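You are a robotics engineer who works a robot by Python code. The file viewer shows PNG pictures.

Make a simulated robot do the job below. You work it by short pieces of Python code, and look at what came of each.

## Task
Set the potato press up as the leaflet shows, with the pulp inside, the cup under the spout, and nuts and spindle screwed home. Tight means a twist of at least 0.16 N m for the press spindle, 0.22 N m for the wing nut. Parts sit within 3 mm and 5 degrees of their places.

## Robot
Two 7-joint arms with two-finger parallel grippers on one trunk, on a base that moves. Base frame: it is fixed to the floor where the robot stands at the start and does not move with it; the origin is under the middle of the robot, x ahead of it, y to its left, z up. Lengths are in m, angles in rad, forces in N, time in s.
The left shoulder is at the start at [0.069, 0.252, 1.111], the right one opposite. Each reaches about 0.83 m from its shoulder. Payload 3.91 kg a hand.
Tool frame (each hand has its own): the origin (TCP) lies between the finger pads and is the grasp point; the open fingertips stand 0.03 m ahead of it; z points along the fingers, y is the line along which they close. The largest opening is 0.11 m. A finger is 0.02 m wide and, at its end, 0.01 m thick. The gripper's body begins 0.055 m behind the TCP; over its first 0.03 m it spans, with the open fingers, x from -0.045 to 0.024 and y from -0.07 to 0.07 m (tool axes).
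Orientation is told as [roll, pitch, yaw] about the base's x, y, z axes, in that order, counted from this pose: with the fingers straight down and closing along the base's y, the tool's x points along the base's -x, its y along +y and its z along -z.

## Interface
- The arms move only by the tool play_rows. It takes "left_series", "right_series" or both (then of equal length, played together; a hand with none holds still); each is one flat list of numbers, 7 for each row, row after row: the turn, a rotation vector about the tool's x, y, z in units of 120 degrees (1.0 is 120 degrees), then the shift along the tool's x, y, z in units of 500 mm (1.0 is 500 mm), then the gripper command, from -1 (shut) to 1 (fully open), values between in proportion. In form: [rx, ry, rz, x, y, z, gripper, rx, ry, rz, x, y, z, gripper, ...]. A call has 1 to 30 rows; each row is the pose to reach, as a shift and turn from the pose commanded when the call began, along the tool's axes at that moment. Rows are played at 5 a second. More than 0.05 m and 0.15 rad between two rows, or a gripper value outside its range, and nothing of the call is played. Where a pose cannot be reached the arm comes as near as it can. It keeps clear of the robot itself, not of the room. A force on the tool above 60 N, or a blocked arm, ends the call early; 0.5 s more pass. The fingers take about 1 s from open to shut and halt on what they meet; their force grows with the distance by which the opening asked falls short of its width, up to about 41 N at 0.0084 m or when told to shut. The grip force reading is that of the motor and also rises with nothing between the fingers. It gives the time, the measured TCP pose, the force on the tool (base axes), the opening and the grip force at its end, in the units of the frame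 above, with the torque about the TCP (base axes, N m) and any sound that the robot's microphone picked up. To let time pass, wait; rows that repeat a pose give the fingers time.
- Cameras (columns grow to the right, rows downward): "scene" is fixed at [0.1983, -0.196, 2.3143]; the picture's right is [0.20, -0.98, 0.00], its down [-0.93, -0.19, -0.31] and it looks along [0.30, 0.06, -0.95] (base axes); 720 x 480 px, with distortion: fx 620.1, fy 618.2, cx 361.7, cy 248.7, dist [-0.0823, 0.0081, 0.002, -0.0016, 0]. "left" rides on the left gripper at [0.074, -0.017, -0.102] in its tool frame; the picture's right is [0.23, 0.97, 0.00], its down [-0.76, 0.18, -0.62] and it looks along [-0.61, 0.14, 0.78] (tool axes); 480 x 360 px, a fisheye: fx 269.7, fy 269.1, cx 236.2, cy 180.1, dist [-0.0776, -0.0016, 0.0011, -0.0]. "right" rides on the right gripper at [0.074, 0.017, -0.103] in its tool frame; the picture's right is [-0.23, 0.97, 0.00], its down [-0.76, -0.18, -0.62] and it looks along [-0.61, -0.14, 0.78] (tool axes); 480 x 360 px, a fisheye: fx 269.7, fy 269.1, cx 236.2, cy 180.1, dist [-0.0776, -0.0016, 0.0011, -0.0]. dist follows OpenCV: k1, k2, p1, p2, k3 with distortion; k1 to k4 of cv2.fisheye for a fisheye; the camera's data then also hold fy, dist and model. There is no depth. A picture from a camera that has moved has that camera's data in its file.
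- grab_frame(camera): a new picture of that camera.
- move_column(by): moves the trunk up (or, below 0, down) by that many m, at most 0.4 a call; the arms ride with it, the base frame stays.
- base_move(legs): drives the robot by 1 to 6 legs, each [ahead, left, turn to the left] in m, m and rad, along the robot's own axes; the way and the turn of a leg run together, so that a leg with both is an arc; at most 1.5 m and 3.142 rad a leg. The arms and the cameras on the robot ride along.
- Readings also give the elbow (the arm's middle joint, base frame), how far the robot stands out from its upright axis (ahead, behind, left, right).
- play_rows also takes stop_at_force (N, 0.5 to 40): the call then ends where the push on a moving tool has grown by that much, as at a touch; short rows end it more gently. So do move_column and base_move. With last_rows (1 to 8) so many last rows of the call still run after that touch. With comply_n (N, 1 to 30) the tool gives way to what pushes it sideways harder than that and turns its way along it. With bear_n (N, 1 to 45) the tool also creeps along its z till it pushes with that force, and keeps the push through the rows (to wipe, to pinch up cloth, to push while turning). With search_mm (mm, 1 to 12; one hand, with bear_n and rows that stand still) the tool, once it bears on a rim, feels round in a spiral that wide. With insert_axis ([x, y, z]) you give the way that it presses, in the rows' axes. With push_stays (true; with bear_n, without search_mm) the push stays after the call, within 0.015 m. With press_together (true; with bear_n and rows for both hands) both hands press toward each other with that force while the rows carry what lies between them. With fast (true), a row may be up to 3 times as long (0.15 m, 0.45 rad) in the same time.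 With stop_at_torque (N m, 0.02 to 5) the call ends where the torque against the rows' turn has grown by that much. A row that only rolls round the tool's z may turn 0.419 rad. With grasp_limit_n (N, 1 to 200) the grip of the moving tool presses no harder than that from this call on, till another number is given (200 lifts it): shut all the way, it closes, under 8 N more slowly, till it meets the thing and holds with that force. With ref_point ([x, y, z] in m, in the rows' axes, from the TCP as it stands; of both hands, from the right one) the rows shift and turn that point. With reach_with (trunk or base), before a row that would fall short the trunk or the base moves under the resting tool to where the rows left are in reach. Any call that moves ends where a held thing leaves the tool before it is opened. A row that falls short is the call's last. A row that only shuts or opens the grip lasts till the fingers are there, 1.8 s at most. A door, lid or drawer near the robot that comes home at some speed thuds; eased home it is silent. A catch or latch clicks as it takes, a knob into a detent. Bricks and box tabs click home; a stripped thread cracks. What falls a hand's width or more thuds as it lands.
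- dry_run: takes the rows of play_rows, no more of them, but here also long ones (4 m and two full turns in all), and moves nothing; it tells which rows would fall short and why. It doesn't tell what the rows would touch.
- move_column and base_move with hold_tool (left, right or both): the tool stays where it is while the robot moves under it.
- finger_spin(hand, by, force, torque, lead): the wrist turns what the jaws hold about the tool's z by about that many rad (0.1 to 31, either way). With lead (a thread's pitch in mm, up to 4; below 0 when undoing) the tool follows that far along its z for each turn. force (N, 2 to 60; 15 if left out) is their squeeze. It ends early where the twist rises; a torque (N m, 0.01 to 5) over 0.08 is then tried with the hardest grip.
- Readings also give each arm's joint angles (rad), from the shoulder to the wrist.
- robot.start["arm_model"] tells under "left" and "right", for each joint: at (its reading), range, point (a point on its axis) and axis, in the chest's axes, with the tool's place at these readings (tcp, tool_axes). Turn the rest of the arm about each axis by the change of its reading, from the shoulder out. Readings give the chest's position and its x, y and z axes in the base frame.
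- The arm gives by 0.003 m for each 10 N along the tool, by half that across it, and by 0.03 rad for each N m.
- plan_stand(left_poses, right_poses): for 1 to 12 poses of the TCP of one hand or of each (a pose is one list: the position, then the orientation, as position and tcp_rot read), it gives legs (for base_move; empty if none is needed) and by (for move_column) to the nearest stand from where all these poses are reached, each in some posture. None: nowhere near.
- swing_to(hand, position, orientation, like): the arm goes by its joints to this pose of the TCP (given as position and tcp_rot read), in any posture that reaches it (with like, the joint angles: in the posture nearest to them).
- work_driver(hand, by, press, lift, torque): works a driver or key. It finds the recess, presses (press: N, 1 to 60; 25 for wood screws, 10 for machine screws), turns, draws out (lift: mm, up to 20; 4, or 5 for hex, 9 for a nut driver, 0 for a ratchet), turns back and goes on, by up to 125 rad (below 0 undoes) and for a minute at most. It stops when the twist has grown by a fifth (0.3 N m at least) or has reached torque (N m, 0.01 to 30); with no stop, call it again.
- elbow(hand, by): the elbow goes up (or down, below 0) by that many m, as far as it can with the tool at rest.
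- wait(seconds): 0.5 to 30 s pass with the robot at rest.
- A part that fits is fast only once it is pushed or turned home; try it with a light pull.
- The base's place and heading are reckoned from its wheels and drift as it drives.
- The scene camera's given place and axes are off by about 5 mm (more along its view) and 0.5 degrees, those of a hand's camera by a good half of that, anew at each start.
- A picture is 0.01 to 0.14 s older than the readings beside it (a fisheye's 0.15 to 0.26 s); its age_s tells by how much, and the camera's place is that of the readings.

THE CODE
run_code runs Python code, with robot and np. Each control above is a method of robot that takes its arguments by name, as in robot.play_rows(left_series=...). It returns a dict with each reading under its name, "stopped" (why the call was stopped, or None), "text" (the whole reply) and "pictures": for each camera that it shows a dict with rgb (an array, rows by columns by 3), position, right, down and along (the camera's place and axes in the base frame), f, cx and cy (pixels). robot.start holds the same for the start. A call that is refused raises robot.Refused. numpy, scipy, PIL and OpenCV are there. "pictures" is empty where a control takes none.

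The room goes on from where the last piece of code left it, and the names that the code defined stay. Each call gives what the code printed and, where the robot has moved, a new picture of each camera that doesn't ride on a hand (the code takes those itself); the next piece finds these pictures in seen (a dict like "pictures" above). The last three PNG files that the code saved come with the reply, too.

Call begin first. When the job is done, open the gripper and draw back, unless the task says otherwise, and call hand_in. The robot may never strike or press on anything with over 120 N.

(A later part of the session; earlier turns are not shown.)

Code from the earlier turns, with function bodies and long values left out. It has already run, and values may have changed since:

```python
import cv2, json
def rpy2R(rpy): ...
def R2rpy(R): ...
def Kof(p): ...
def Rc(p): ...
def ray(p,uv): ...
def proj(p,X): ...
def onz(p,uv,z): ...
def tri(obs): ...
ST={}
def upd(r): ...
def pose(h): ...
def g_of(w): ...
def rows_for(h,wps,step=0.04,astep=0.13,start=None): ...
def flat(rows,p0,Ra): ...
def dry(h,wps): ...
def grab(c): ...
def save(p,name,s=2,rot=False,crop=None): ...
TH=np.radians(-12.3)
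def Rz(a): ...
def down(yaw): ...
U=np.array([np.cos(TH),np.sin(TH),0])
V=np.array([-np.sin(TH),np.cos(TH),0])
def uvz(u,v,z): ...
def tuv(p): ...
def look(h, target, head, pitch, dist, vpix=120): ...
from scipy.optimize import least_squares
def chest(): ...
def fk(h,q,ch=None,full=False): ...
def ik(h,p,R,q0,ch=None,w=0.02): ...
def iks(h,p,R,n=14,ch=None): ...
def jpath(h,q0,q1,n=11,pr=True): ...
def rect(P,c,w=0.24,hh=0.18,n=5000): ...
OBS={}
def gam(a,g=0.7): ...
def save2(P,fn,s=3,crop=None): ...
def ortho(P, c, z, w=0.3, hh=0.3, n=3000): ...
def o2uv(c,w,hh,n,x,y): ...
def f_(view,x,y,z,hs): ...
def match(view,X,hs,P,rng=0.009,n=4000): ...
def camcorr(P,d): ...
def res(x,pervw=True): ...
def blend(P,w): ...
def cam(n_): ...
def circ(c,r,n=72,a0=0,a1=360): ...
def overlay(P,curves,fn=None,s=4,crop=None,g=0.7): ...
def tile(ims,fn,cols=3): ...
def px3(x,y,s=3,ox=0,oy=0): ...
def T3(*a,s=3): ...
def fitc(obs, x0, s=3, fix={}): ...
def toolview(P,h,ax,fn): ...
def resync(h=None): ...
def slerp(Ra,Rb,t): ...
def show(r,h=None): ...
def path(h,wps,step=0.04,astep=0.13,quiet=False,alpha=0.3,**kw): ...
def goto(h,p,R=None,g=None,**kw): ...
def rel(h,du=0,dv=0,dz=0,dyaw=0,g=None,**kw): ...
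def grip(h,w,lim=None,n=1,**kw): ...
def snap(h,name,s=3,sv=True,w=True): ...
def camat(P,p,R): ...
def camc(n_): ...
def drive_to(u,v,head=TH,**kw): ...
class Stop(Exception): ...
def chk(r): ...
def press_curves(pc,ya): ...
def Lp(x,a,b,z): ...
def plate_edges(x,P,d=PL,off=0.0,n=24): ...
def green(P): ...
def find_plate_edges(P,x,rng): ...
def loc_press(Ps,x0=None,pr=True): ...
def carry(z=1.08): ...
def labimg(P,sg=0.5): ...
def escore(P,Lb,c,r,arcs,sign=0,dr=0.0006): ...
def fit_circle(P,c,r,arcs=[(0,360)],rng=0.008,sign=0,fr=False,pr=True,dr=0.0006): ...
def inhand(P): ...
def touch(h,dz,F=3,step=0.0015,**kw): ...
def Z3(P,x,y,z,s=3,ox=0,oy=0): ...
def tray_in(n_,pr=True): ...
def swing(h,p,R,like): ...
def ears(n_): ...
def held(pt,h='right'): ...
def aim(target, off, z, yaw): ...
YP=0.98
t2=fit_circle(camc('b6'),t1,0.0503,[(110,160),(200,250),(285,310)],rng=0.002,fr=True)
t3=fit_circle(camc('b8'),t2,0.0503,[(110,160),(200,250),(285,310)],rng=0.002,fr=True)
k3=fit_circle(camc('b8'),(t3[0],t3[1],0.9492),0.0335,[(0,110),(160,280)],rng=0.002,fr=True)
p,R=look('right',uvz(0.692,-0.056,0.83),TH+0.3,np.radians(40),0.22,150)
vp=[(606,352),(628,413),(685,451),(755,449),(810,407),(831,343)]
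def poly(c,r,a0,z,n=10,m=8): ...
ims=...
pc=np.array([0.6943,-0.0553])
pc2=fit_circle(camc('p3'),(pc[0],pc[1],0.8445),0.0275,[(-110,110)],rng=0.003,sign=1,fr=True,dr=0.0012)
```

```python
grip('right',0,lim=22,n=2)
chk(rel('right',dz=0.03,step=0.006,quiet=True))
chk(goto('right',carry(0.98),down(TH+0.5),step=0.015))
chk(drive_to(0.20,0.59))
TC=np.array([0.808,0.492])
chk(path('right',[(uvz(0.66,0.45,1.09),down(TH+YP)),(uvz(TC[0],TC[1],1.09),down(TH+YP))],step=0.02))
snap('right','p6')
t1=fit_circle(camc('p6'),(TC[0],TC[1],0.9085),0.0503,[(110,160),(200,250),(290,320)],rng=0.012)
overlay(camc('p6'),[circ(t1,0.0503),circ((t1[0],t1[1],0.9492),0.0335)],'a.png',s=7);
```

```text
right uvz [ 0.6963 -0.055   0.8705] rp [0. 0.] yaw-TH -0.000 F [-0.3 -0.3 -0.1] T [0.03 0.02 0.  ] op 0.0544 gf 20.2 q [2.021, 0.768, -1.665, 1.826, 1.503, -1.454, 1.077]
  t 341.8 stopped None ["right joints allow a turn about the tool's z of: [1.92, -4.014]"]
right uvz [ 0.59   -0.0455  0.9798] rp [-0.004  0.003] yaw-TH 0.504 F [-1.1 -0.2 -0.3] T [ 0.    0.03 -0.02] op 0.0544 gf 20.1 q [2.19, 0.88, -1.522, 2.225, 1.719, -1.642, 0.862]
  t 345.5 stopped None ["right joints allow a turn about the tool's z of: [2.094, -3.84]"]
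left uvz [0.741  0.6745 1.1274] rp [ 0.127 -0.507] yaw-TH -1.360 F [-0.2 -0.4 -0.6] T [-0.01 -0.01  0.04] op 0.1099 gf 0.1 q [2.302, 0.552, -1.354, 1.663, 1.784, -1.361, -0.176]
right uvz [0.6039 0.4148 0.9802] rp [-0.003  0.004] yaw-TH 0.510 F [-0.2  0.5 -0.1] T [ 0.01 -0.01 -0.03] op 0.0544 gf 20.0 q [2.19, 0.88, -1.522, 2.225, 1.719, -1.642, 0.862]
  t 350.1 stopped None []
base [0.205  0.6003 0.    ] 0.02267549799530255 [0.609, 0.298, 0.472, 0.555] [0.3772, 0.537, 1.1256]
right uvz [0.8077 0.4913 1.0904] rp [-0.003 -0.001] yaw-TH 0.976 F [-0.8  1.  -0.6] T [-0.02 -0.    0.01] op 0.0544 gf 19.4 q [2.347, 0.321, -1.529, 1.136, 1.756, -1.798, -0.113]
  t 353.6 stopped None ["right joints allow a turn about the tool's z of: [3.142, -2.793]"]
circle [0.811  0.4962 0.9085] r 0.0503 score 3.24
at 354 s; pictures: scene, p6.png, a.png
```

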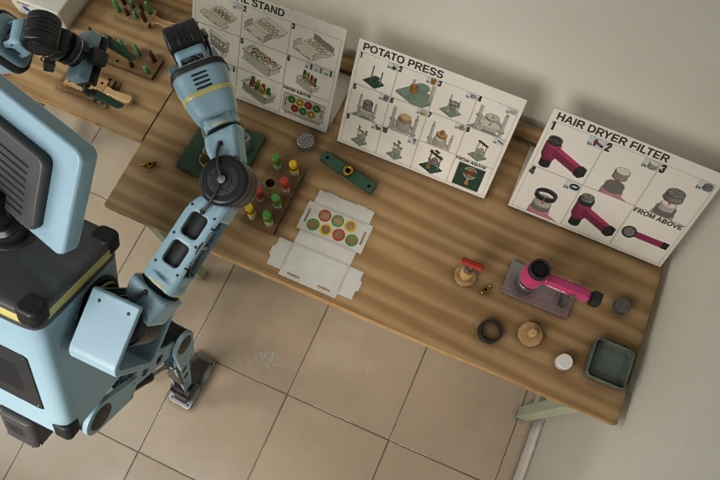

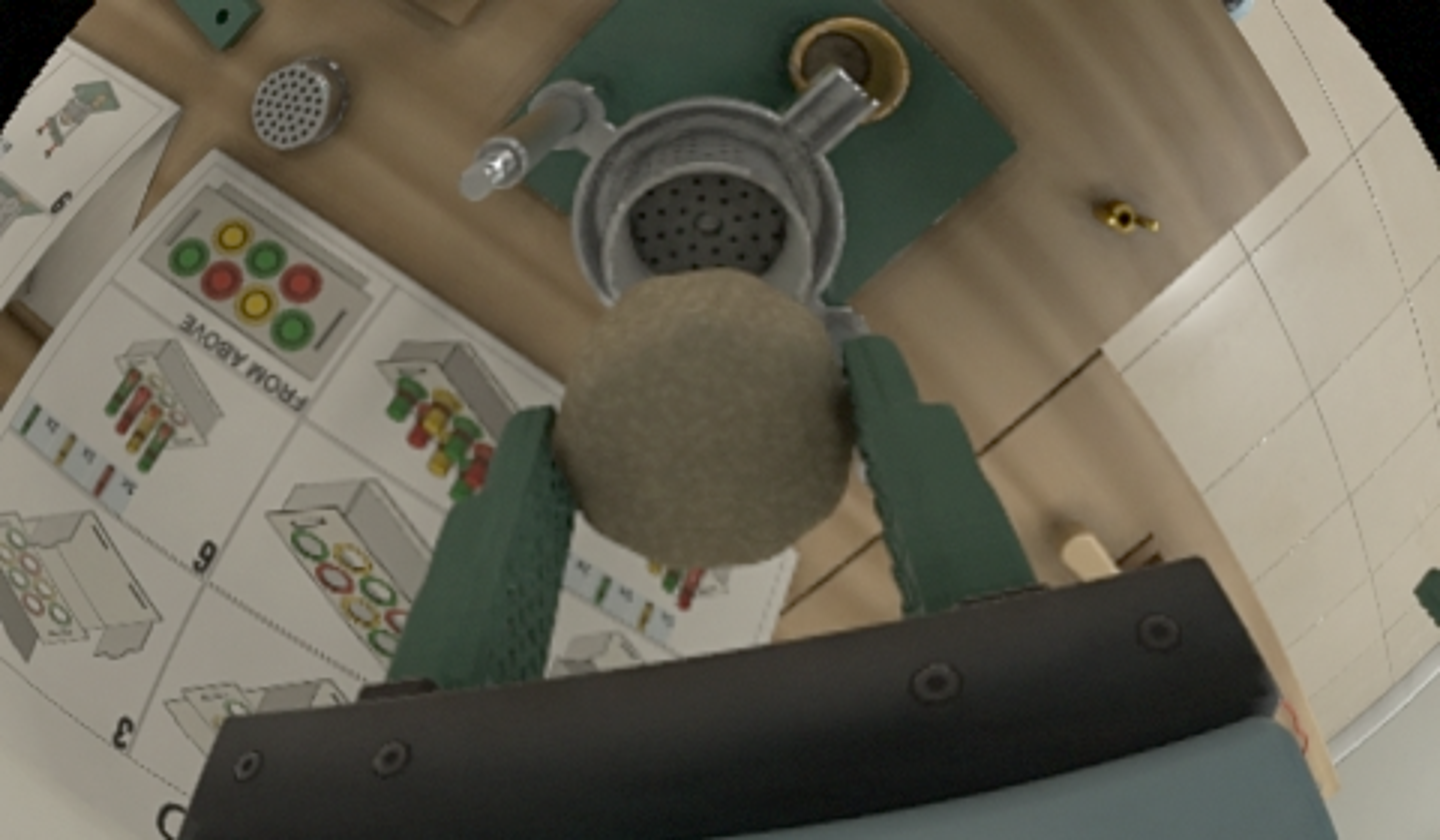

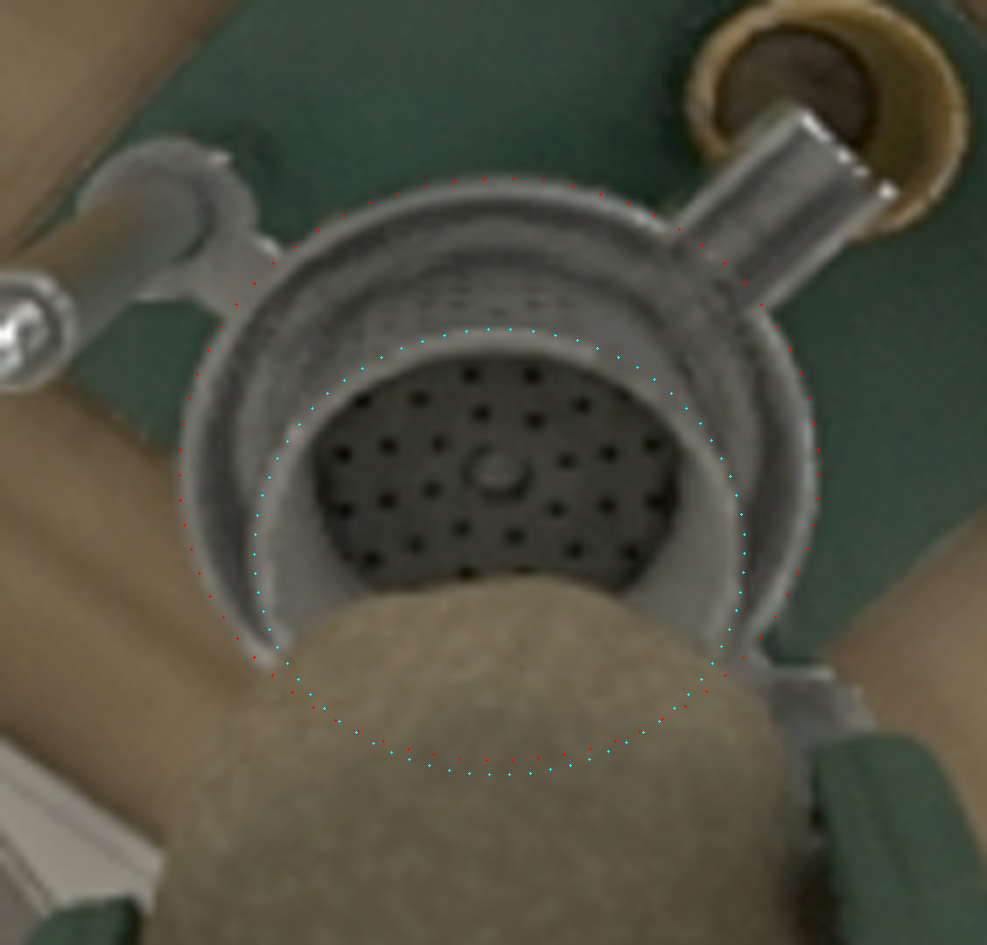

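```python
ph=np.array([0.0002,0.0])
chk(goto('right',aim(t1,ph,1.06,YP),down(TH+YP),alpha=0,step=0.015,quiet=True))
chk(goto('right',aim(t1,ph,0.998,YP),down(TH+YP),step=0.008,alpha=0,quiet=True))
snap('right','p7',sv=False)
t2=fit_circle(camc('p7'),t1,0.0502,[(110,160),(200,250),(285,310)],rng=0.002,fr=True)
chk(goto('right',aim(t2,ph,0.998,YP),down(TH+YP),alpha=0,quiet=True))
r=touch('right',-0.0175,F=2.5,step=0.0015)
snap('right','p8',sv=False);snap('left','l7',sv=False)
tile([overlay(camc('p7'),[circ(t2,0.0502),circ((t2[0],t2[1],0.9492),0.0335)],s=5,crop=(150,30,330,220)),overlay(camc('p8'),[circ((t2[0],t2[1],0.9492),0.0335)],s=5,crop=(150,30,330,220))],'a.png',2);save2(OBS['l7'],'b.png',6,(140,30,300,190))
```

```text
circle [0.8104 0.4939 0.9085] r 0.0501 score 3.60
right uvz [0.8101 0.4944 0.9811] rp [-0.002 -0.004] yaw-TH 0.985 F [-0.  -0.3  0.1] T [-0.    0.01 -0.01] op 0.0544 gf 19.8 q [2.178, 0.363, -1.581, 1.251, 1.656, -1.628, -0.075]
  t 360.8 stopped None ["right joints allow a turn about the tool's z of: [3.142, -2.793]"]
at 362 s; pictures: scene, a.png, b.png
```

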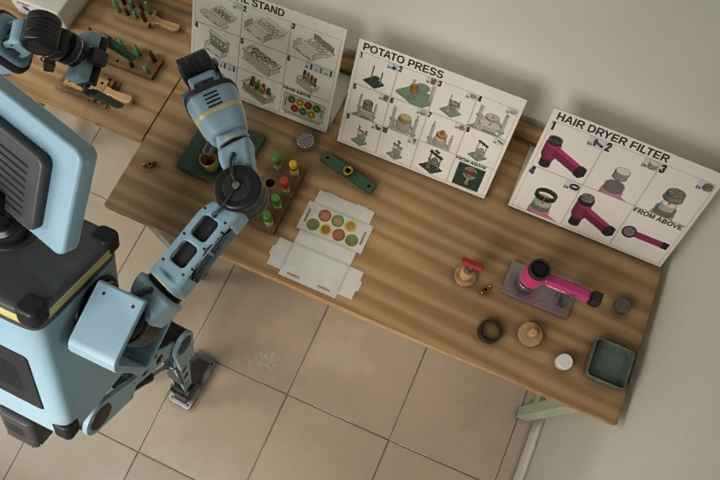

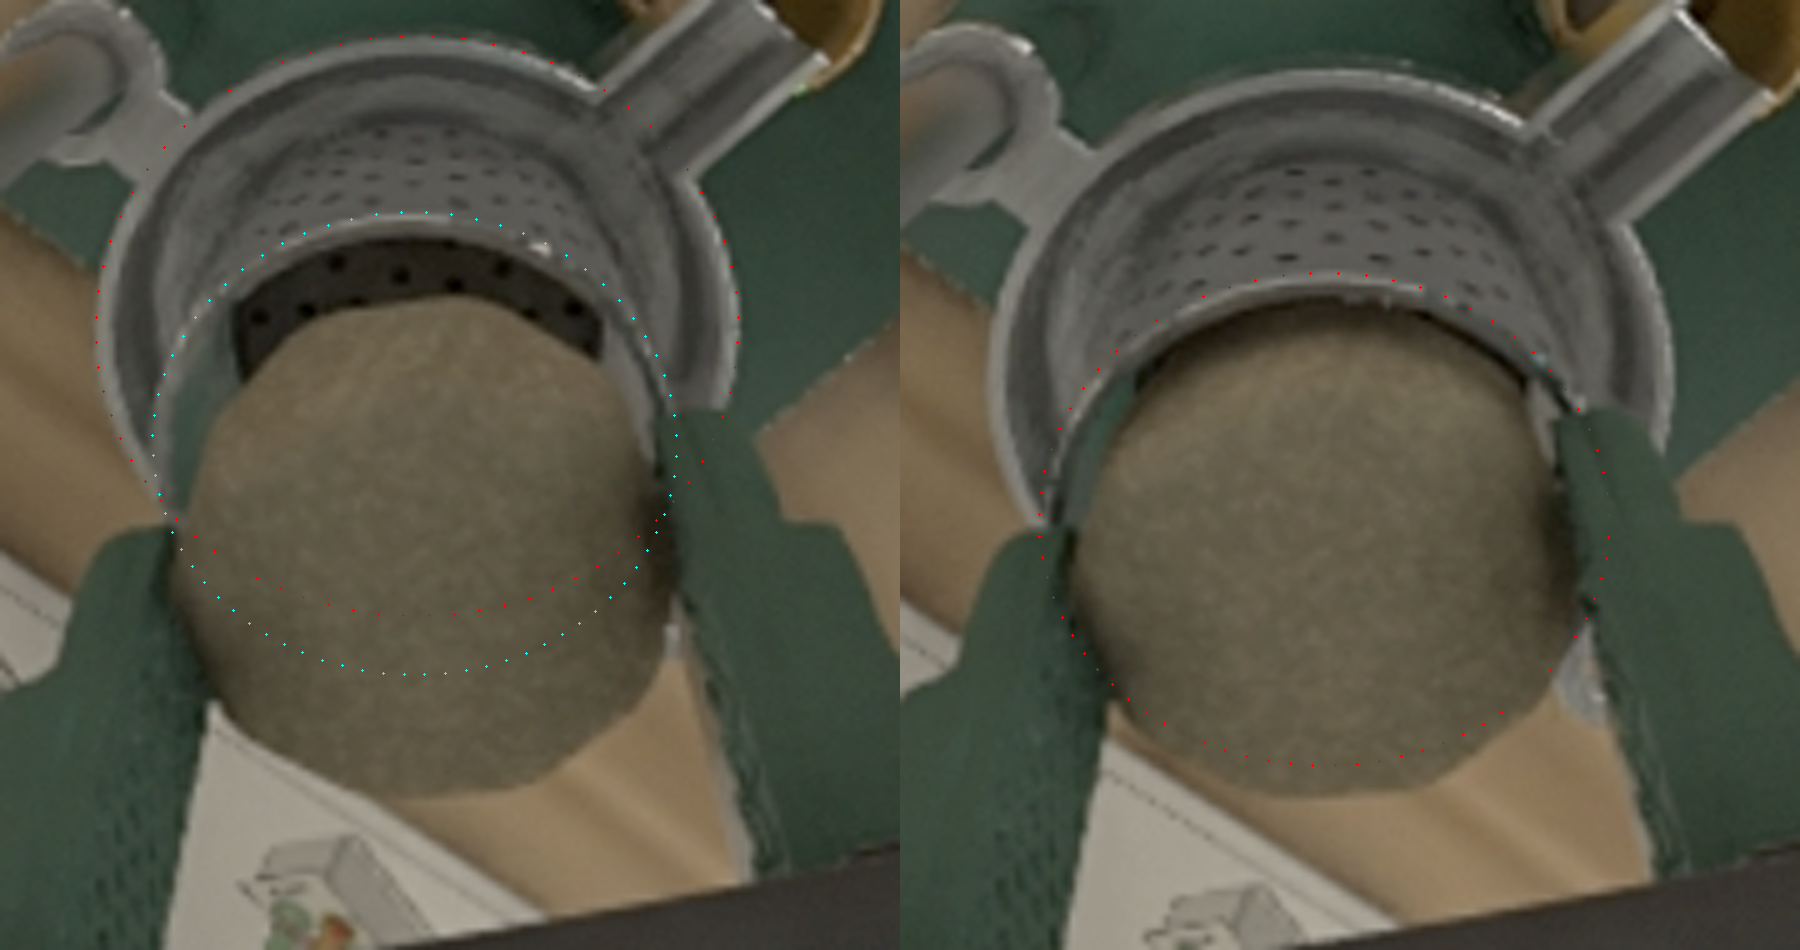

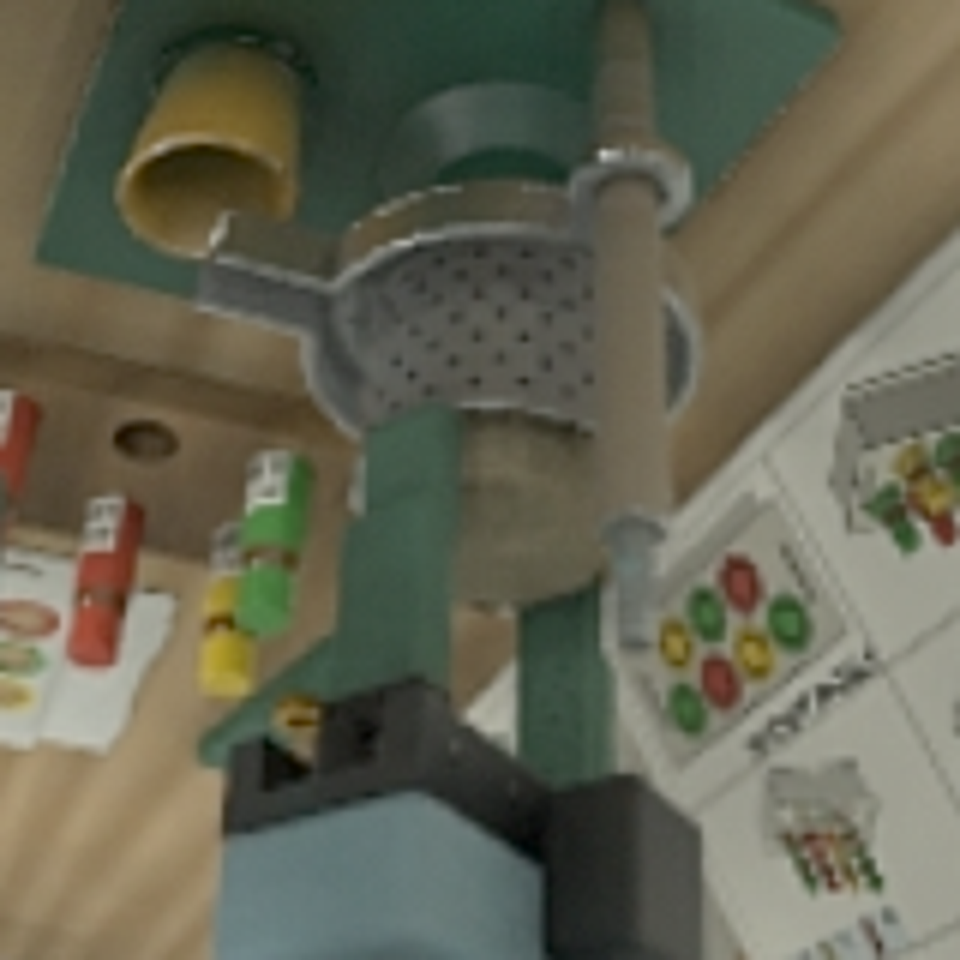

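```python
grip('right',0.075,n=3)
chk(rel('right',dz=0.04,step=0.01,quiet=True))
snap('right','p9',sv=False);snap('left','l8',sv=False)
overlay(camc('p9'),[circ((t2[0],t2[1],0.9492),0.0335),circ((t2[0],t2[1],0.927),0.0272)],'a.png',s=7,crop=(160,30,320,190));save2(OBS['l8'],'b.png',6,(140,30,300,190))
```

```text
right uvz [0.8115 0.494  0.9798] rp [-0.002 -0.004] yaw-TH 0.985 F [ 0.3 -0.1 -0.8] T [0.01 0.01 0.  ] op 0.0752 gf 0.1 q [2.176, 0.363, -1.581, 1.25, 1.656, -1.627, -0.075]
  t 362.8 stopped None ["right joints allow a turn about the tool's z of: [3.142, -2.793]"]
at 365 s; pictures: scene, a.png, b.png
```

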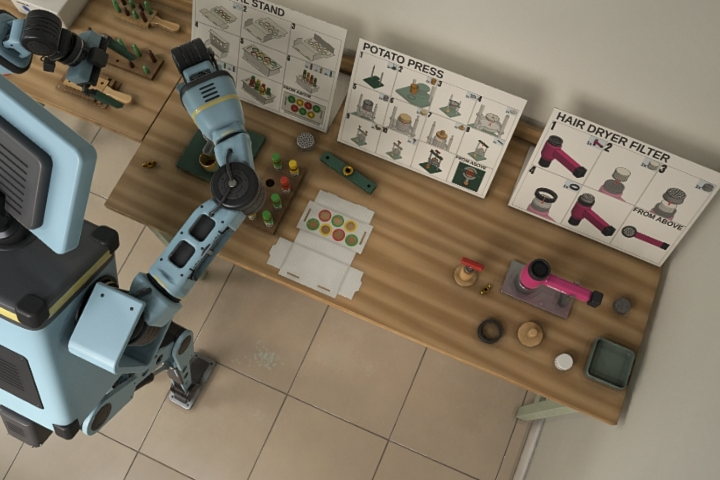

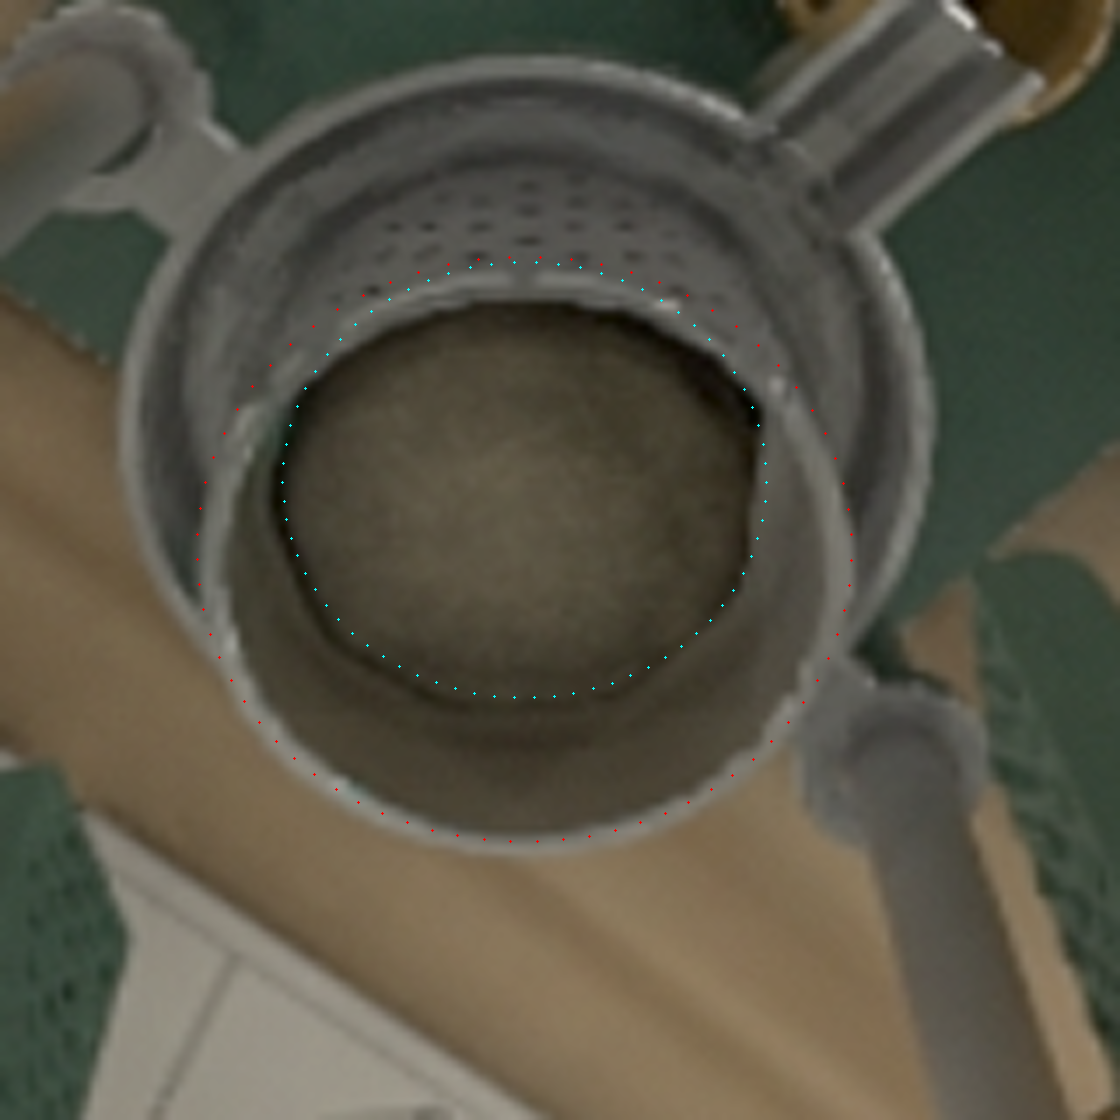

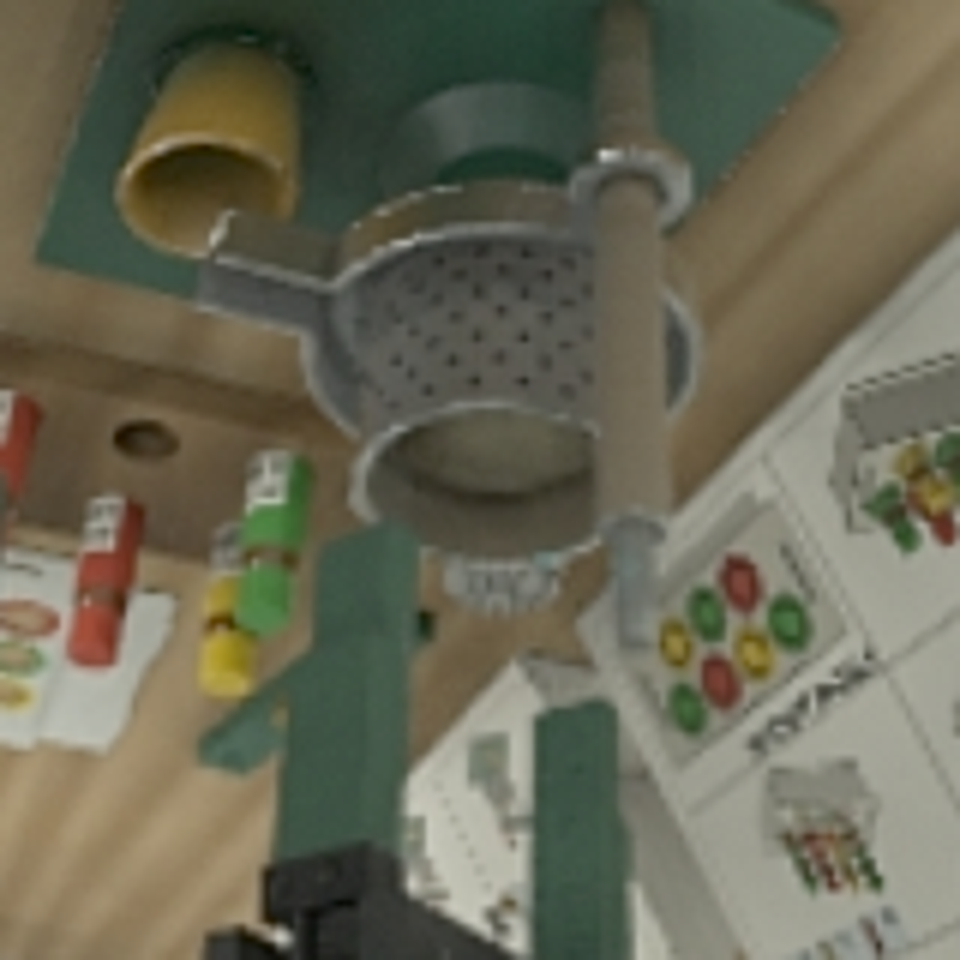

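```python
chk(rel('right',dz=0.06,step=0.02,quiet=True))
chk(goto('right',carry(1.08),down(TH),g=1.0,quiet=True))
chk(drive_to(0.18,0.08))
r=dry('right',[(uvz(0.62,-0.425,1.04),down(TH)),(uvz(0.65,-0.428,0.86),down(TH))])
chk(goto('right',uvz(0.62,-0.425,1.03),down(TH),step=0.03));print(tuv(np.array(ST['right_elbow'])),ST['stands out'])
snap('right','u1');
```

```text
left uvz [0.7168 0.126  1.1262] rp [ 0.129 -0.508] yaw-TH -1.399 F [-0.5  0.1  0.7] T [-0.02 -0.01 -0.01] op 0.1099 gf 0.0 q [2.292, 0.55, -1.347, 1.663, 1.777, -1.365, -0.176]
right uvz [ 0.5695 -0.1335  1.0788] rp [-0.002  0.001] yaw-TH -0.034 F [ 0.1 -1.1  0.3] T [-0.03 -0.02  0.05] op 0.1103 gf 0.0 q [2.445, 0.862, -1.503, 2.121, 1.969, -1.74, 1.316]
  t 373.6 stopped None []
base [0.1784 0.0725 0.    ] -0.018324502004697457 [0.609, 0.298, 0.473, 0.55] [0.2385, 0.0243, 1.1259]
every row is in reach
right uvz [ 0.6199 -0.4288  1.0295] rp [0.    0.003] yaw-TH 0.003 F [0.4 0.2 0.3] T [ 0.03 -0.    0.01] op 0.1103 gf 0.1 q [2.26, 1.358, -1.496, 1.702, 1.649, -1.831, 0.333]
  t 376.1 stopped None ["right joints allow a turn about the tool's z of: [2.618, -3.316]"]
[ 0.3308 -0.4991  1.139 ] [0.609, 0.297, 0.473, 0.633]
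at 377 s; pictures: scene, u1.png
```

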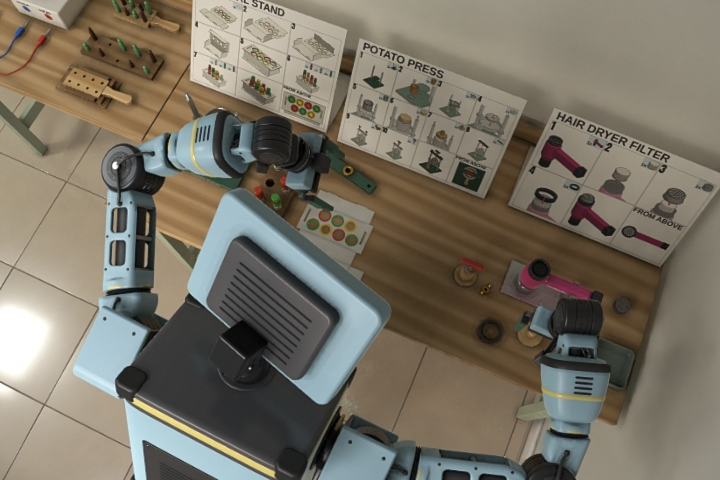

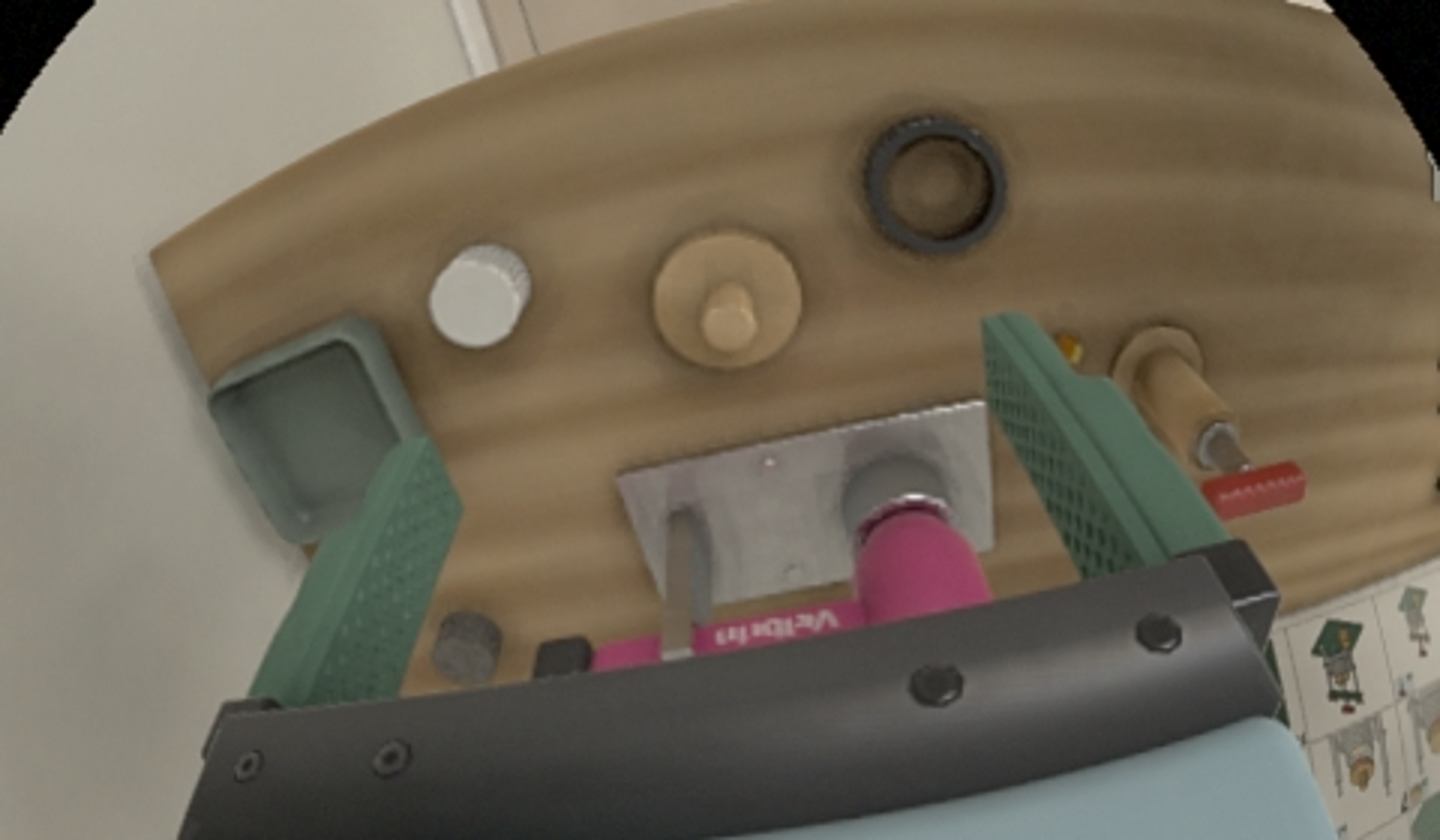

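```python
print('dryer plate',Z3(cam('u1'),618,476,0.826),Z3(cam('u1'),985,402,0.826),Z3(cam('u1'),993,550,0.826))
k=Z3(cam('u1'),728,326,0.855);print(k)
p,R=look('right',uvz(k[0],k[1],0.835),TH-0.2,np.radians(42),0.22,150);print(tuv(p))
chk(goto('right',p,R,step=0.03,quiet=True));snap('right','u2',sv=False)
chk(goto('right',uvz(k[0],k[1],0.915),down(TH),step=0.02));snap('right','u3',sv=False)
tile([cv2.resize(gam(OBS[n_]['rgb'])[y:y+110,180:300],None,fx=8,fy=8,interpolation=cv2.INTER_CUBIC) for n_,y in(('u2',95),('u3',55))],'a.png',2)
```

```text
dryer plate [ 0.7381 -0.4986  0.826 ] [ 0.7358 -0.3256  0.826 ] [ 0.826  -0.3239  0.826 ]
[ 0.6639 -0.4304  0.855 ]
[ 0.602  -0.4185  0.9051]
right uvz [ 0.6637 -0.4282  0.9161] rp [ 0.004 -0.003] yaw-TH 0.002 F [-0.2 -0.1  0.6] T [-0.04 -0.03 -0.03] op 0.1103 gf 0.2 q [2.021, 1.274, -1.552, 1.585, 1.56, -1.543, 0.291]
  t 379.8 stopped None ["right joints allow a turn about the tool's z of: [2.618, -3.142]"]
at 380 s; pictures: scene, a.png
```

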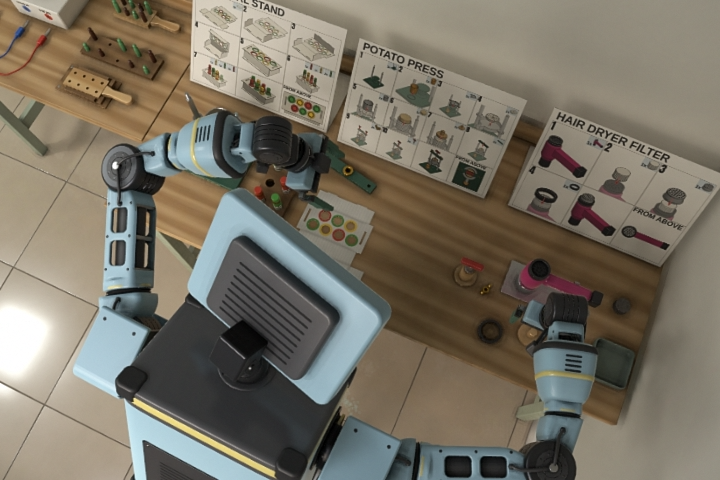

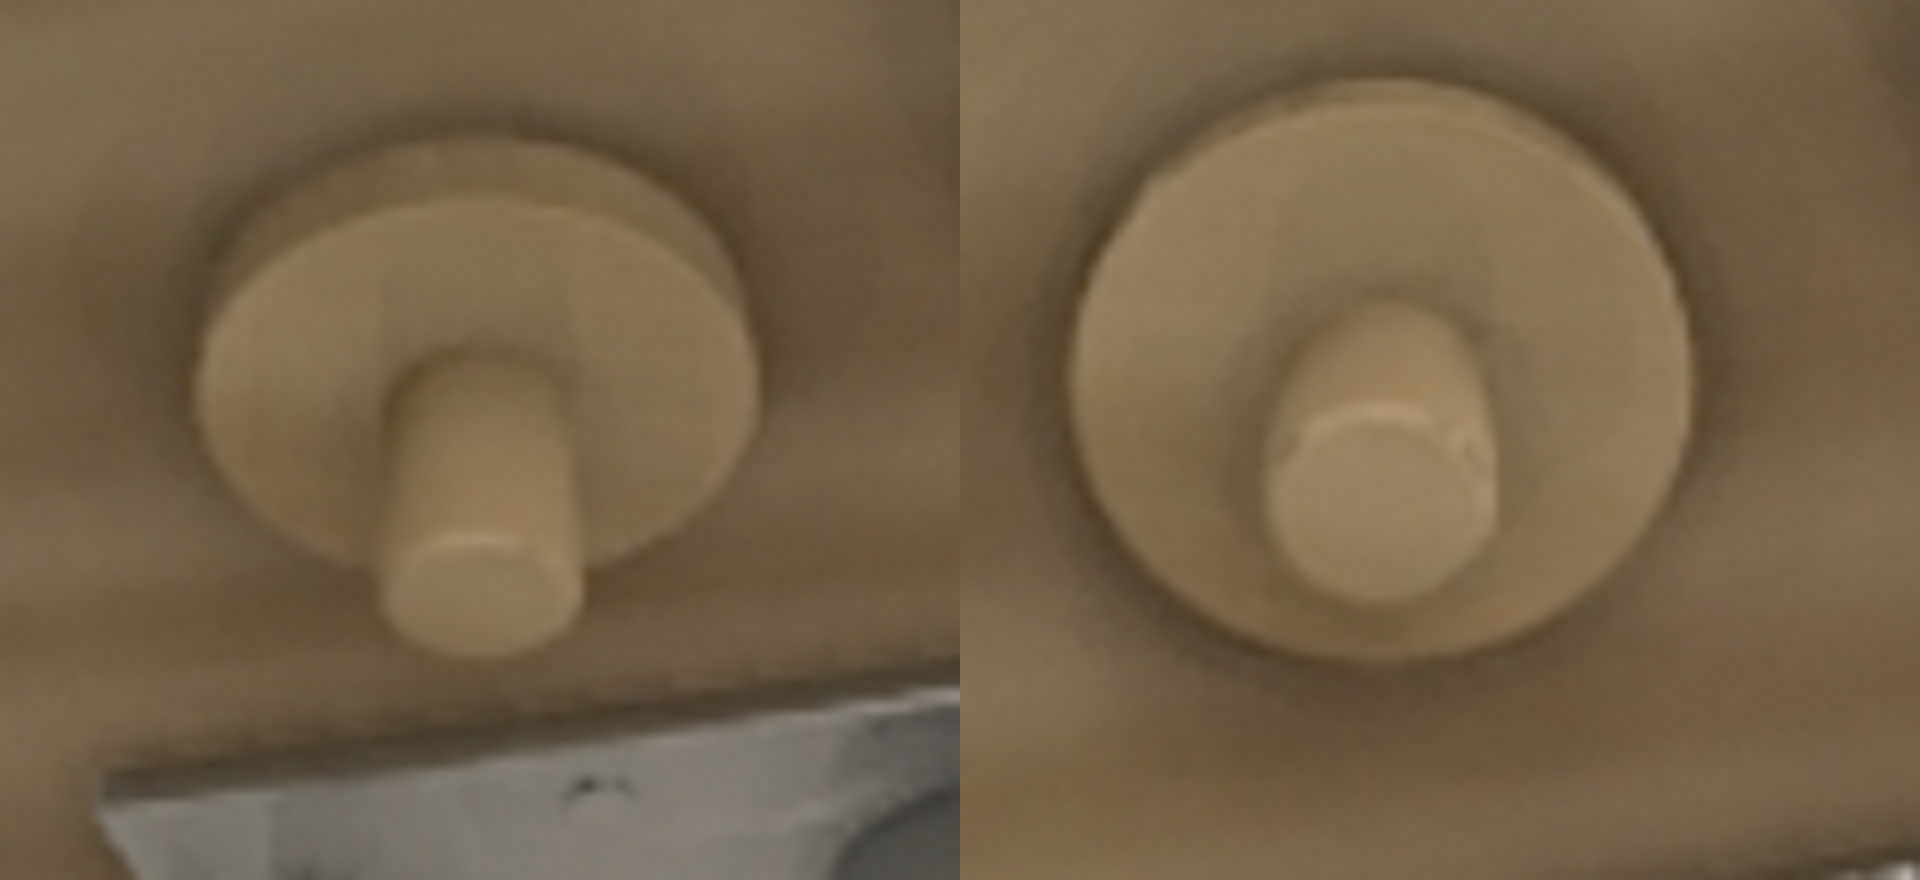

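```python
def S8(pts,ox,oy,dx=0,s=8): return [(((x-dx+0.5)/s+ox)-0.5,((y+0.5)/s+oy)-0.5) for x,y in pts]
dsc=fitc({'u2':S8([(195,385),(761,385),(480,195),(300,545),(660,540),(300,245),(660,240)],180,95),'u3':S8([(1069,375),(1695,375),(1380,663),(1380,100),(1160,590),(1610,580)],180,55,960)},[0.664,-0.43,0.83,0.03],s=1);print(dsc)
knb=fitc({'u2':S8([(381,595),(585,595),(483,658),(483,530)],180,95),'u3':S8([(1264,495),(1498,495),(1380,604),(1380,395)],180,55,960)},[0.664,-0.43,0.855,0.01],s=1);print(knb)
uc=fit_circle(camc('u3'),dsc[0][:3],dsc[0][3],[(-110,110)],rng=0.002,sign=1,fr=True)
```

```text
(array([ 0.6643, -0.4299,  0.8309,  0.03  ]), np.float64(0.0004))
(array([ 0.6632, -0.4296,  0.8568,  0.01  ]), np.float64(0.0002))
circle [ 0.6638 -0.4312  0.8309] r 0.0295 score 3.06
at 380 s; pictures: none, as the robot has not moved
```

```python
chk(goto('right',uvz(uc[0],uc[1]+0.0003,0.895),down(TH),g=g_of(0.045),step=0.01,alpha=0,quiet=True))
chk(goto('right',uvz(uc[0],uc[1]+0.0003,0.864),down(TH),step=0.005,alpha=0,stop_at_force=4))
grip('right',0,lim=200,n=2)
snap('right','u4',sv=False)
UA=[(-50,50),(125,235)]
uh=fit_circle(inhand('u4'),(0,0,-0.0333),0.0296,UA,rng=0.003,fr=True)
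chk(rel('right',dz=0.012,step=0.002));snap('right','u5',sv=False)
uh=fit_circle(inhand('u5'),(0,0,-0.0333),0.0296,UA,rng=0.003,fr=True)
overlay(inhand('u5'),[circ(uh,0.0296),circ((uh[0],uh[1],-0.0437),0.0296),circ((uh[0],uh[1],-0.0075),0.01,24)],'a.png',s=7);print(ST['right_contact_force'])
```

```text
right uvz [ 0.6633 -0.4314  0.8632] rp [0.    0.002] yaw-TH -0.000 F [ 0.3 -0.4 -0.1] T [ 0.01  0.   -0.01] op 0.0457 gf 0.1 q [1.92, 1.258, -1.574, 1.555, 1.529, -1.431, 0.283]
  t 383.1 stopped None ["right joints allow a turn about the tool's z of: [2.618, -3.142]"]
right uvz [ 0.6634 -0.4314  0.8632] rp [0.    0.002] yaw-TH -0.000 F [-0.1  0.1  0.1] T [-0.03 -0.03  0.02] op 0.0182 gf 40.8 q [1.92, 1.258, -1.574, 1.555, 1.529, -1.431, 0.283]
  t 383.9 stopped None ["right joints allow a turn about the tool's z of: [2.618, -3.142]"]
circle [-0.003   0.0016 -0.0333] r 0.029 score 2.30
right uvz [ 0.665  -0.432   0.8751] rp [0.    0.002] yaw-TH -0.000 F [ 0.4  0.2 -0.4] T [ 0.03 -0.01  0.04] op 0.0182 gf 41.1 q [1.936, 1.26, -1.559, 1.559, 1.534, -1.461, 0.283]
  t 385.9 stopped None ["right joints allow a turn about the tool's z of: [2.618, -3.142]"]
circle [-0.0033  0.0017 -0.0333] r 0.0289 score 2.67
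[0.9, 0.4, -0.1]
at 386 s; pictures: scene, a.png
```

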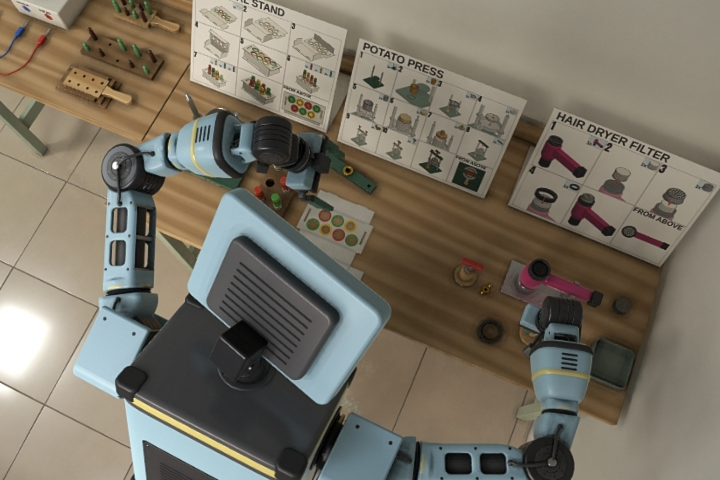

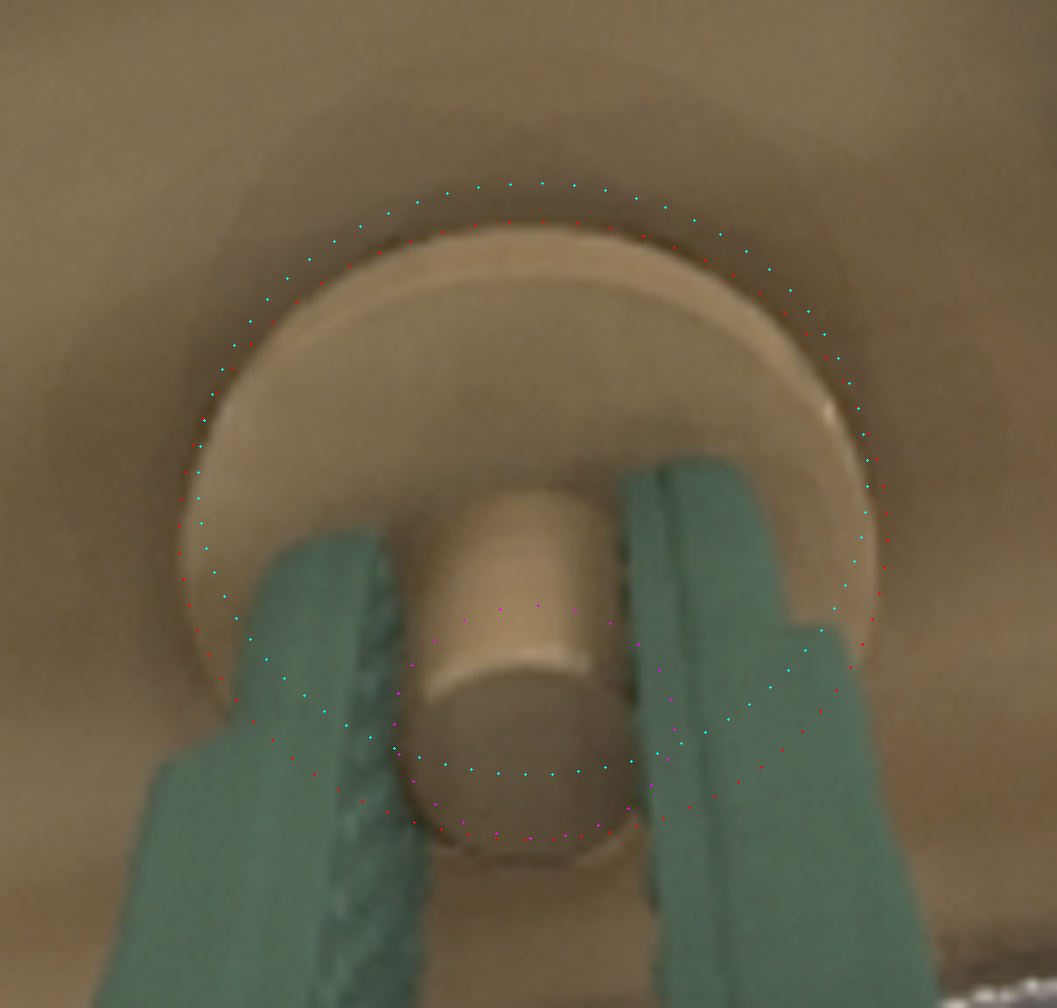

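```python
uh=fit_circle(inhand('u5'),(0.0003,0.0005,-0.0437),0.0297,[(110,220)],rng=0.001,sign=1)
uh2=fit_circle(inhand('u5'),(0.0003,0.0005,-0.0333),0.0297,[(60,95),(240,285)],rng=0.001,sign=1)
chk(rel('right',dz=0.06,du=-0.02,step=0.015,quiet=True))
chk(rel('right',dz=0.09,du=-0.04,step=0.025,quiet=True))
chk(goto('right',carry(1.03),down(TH+0.5),step=0.03,quiet=True))
chk(drive_to(0.20,0.59))
TC=np.array([0.811,0.495])
chk(path('right',[(uvz(0.66,0.45,1.095),down(TH+YP)),(uvz(TC[0],TC[1],1.095),down(TH+YP))],step=0.025))
snap('right','u6')
t1=fit_circle(camc('u6'),(TC[0],TC[1],0.9085),0.0503,[(110,160),(200,250),(290,320)],rng=0.014)
overlay(camc('u6'),[circ(t1,0.0503),circ((t1[0],t1[1],0.9492),0.0335)],'a.png',s=7);
```

```text
circle [ 0.0005  0.0004 -0.0437] r 0.0297 score 3.88
circle [-0.0014  0.001  -0.0333] r 0.0297 score 2.34
left uvz [0.7327 0.6512 1.1266] rp [ 0.128 -0.506] yaw-TH -1.396 F [-0.2 -0.1  0. ] T [-0.02  0.02  0.02] op 0.1099 gf 0.0 q [2.285, 0.552, -1.351, 1.667, 1.773, -1.36, -0.176]
right uvz [0.5968 0.4088 1.0303] rp [-0.003  0.002] yaw-TH 0.501 F [ 0.5 -0.3  0.1] T [0.05 0.   0.02] op 0.0182 gf 40.8 q [2.231, 0.815, -1.429, 2.149, 1.812, -1.731, 0.845]
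  t 396.8 stopped None []
base [0.1928 0.6028 0.    ] -0.019324502004697458 [0.61, 0.297, 0.473, 0.541] [0.3667, 0.5336, 1.129]
right uvz [0.8112 0.4962 1.0948] rp [0. 0.] yaw-TH 0.981 F [ 0.6 -0.5  0.3] T [-0.   -0.03 -0.03] op 0.0182 gf 40.9 q [2.346, 0.187, -1.543, 0.946, 1.751, -1.798, -0.211]
  t 399.5 stopped None ["right joints allow a turn about the tool's z of: [3.316, -2.793]"]
circle [0.8109 0.497  0.9085] r 0.0503 score 3.45
at 400 s; pictures: scene, u6.png, a.png
```

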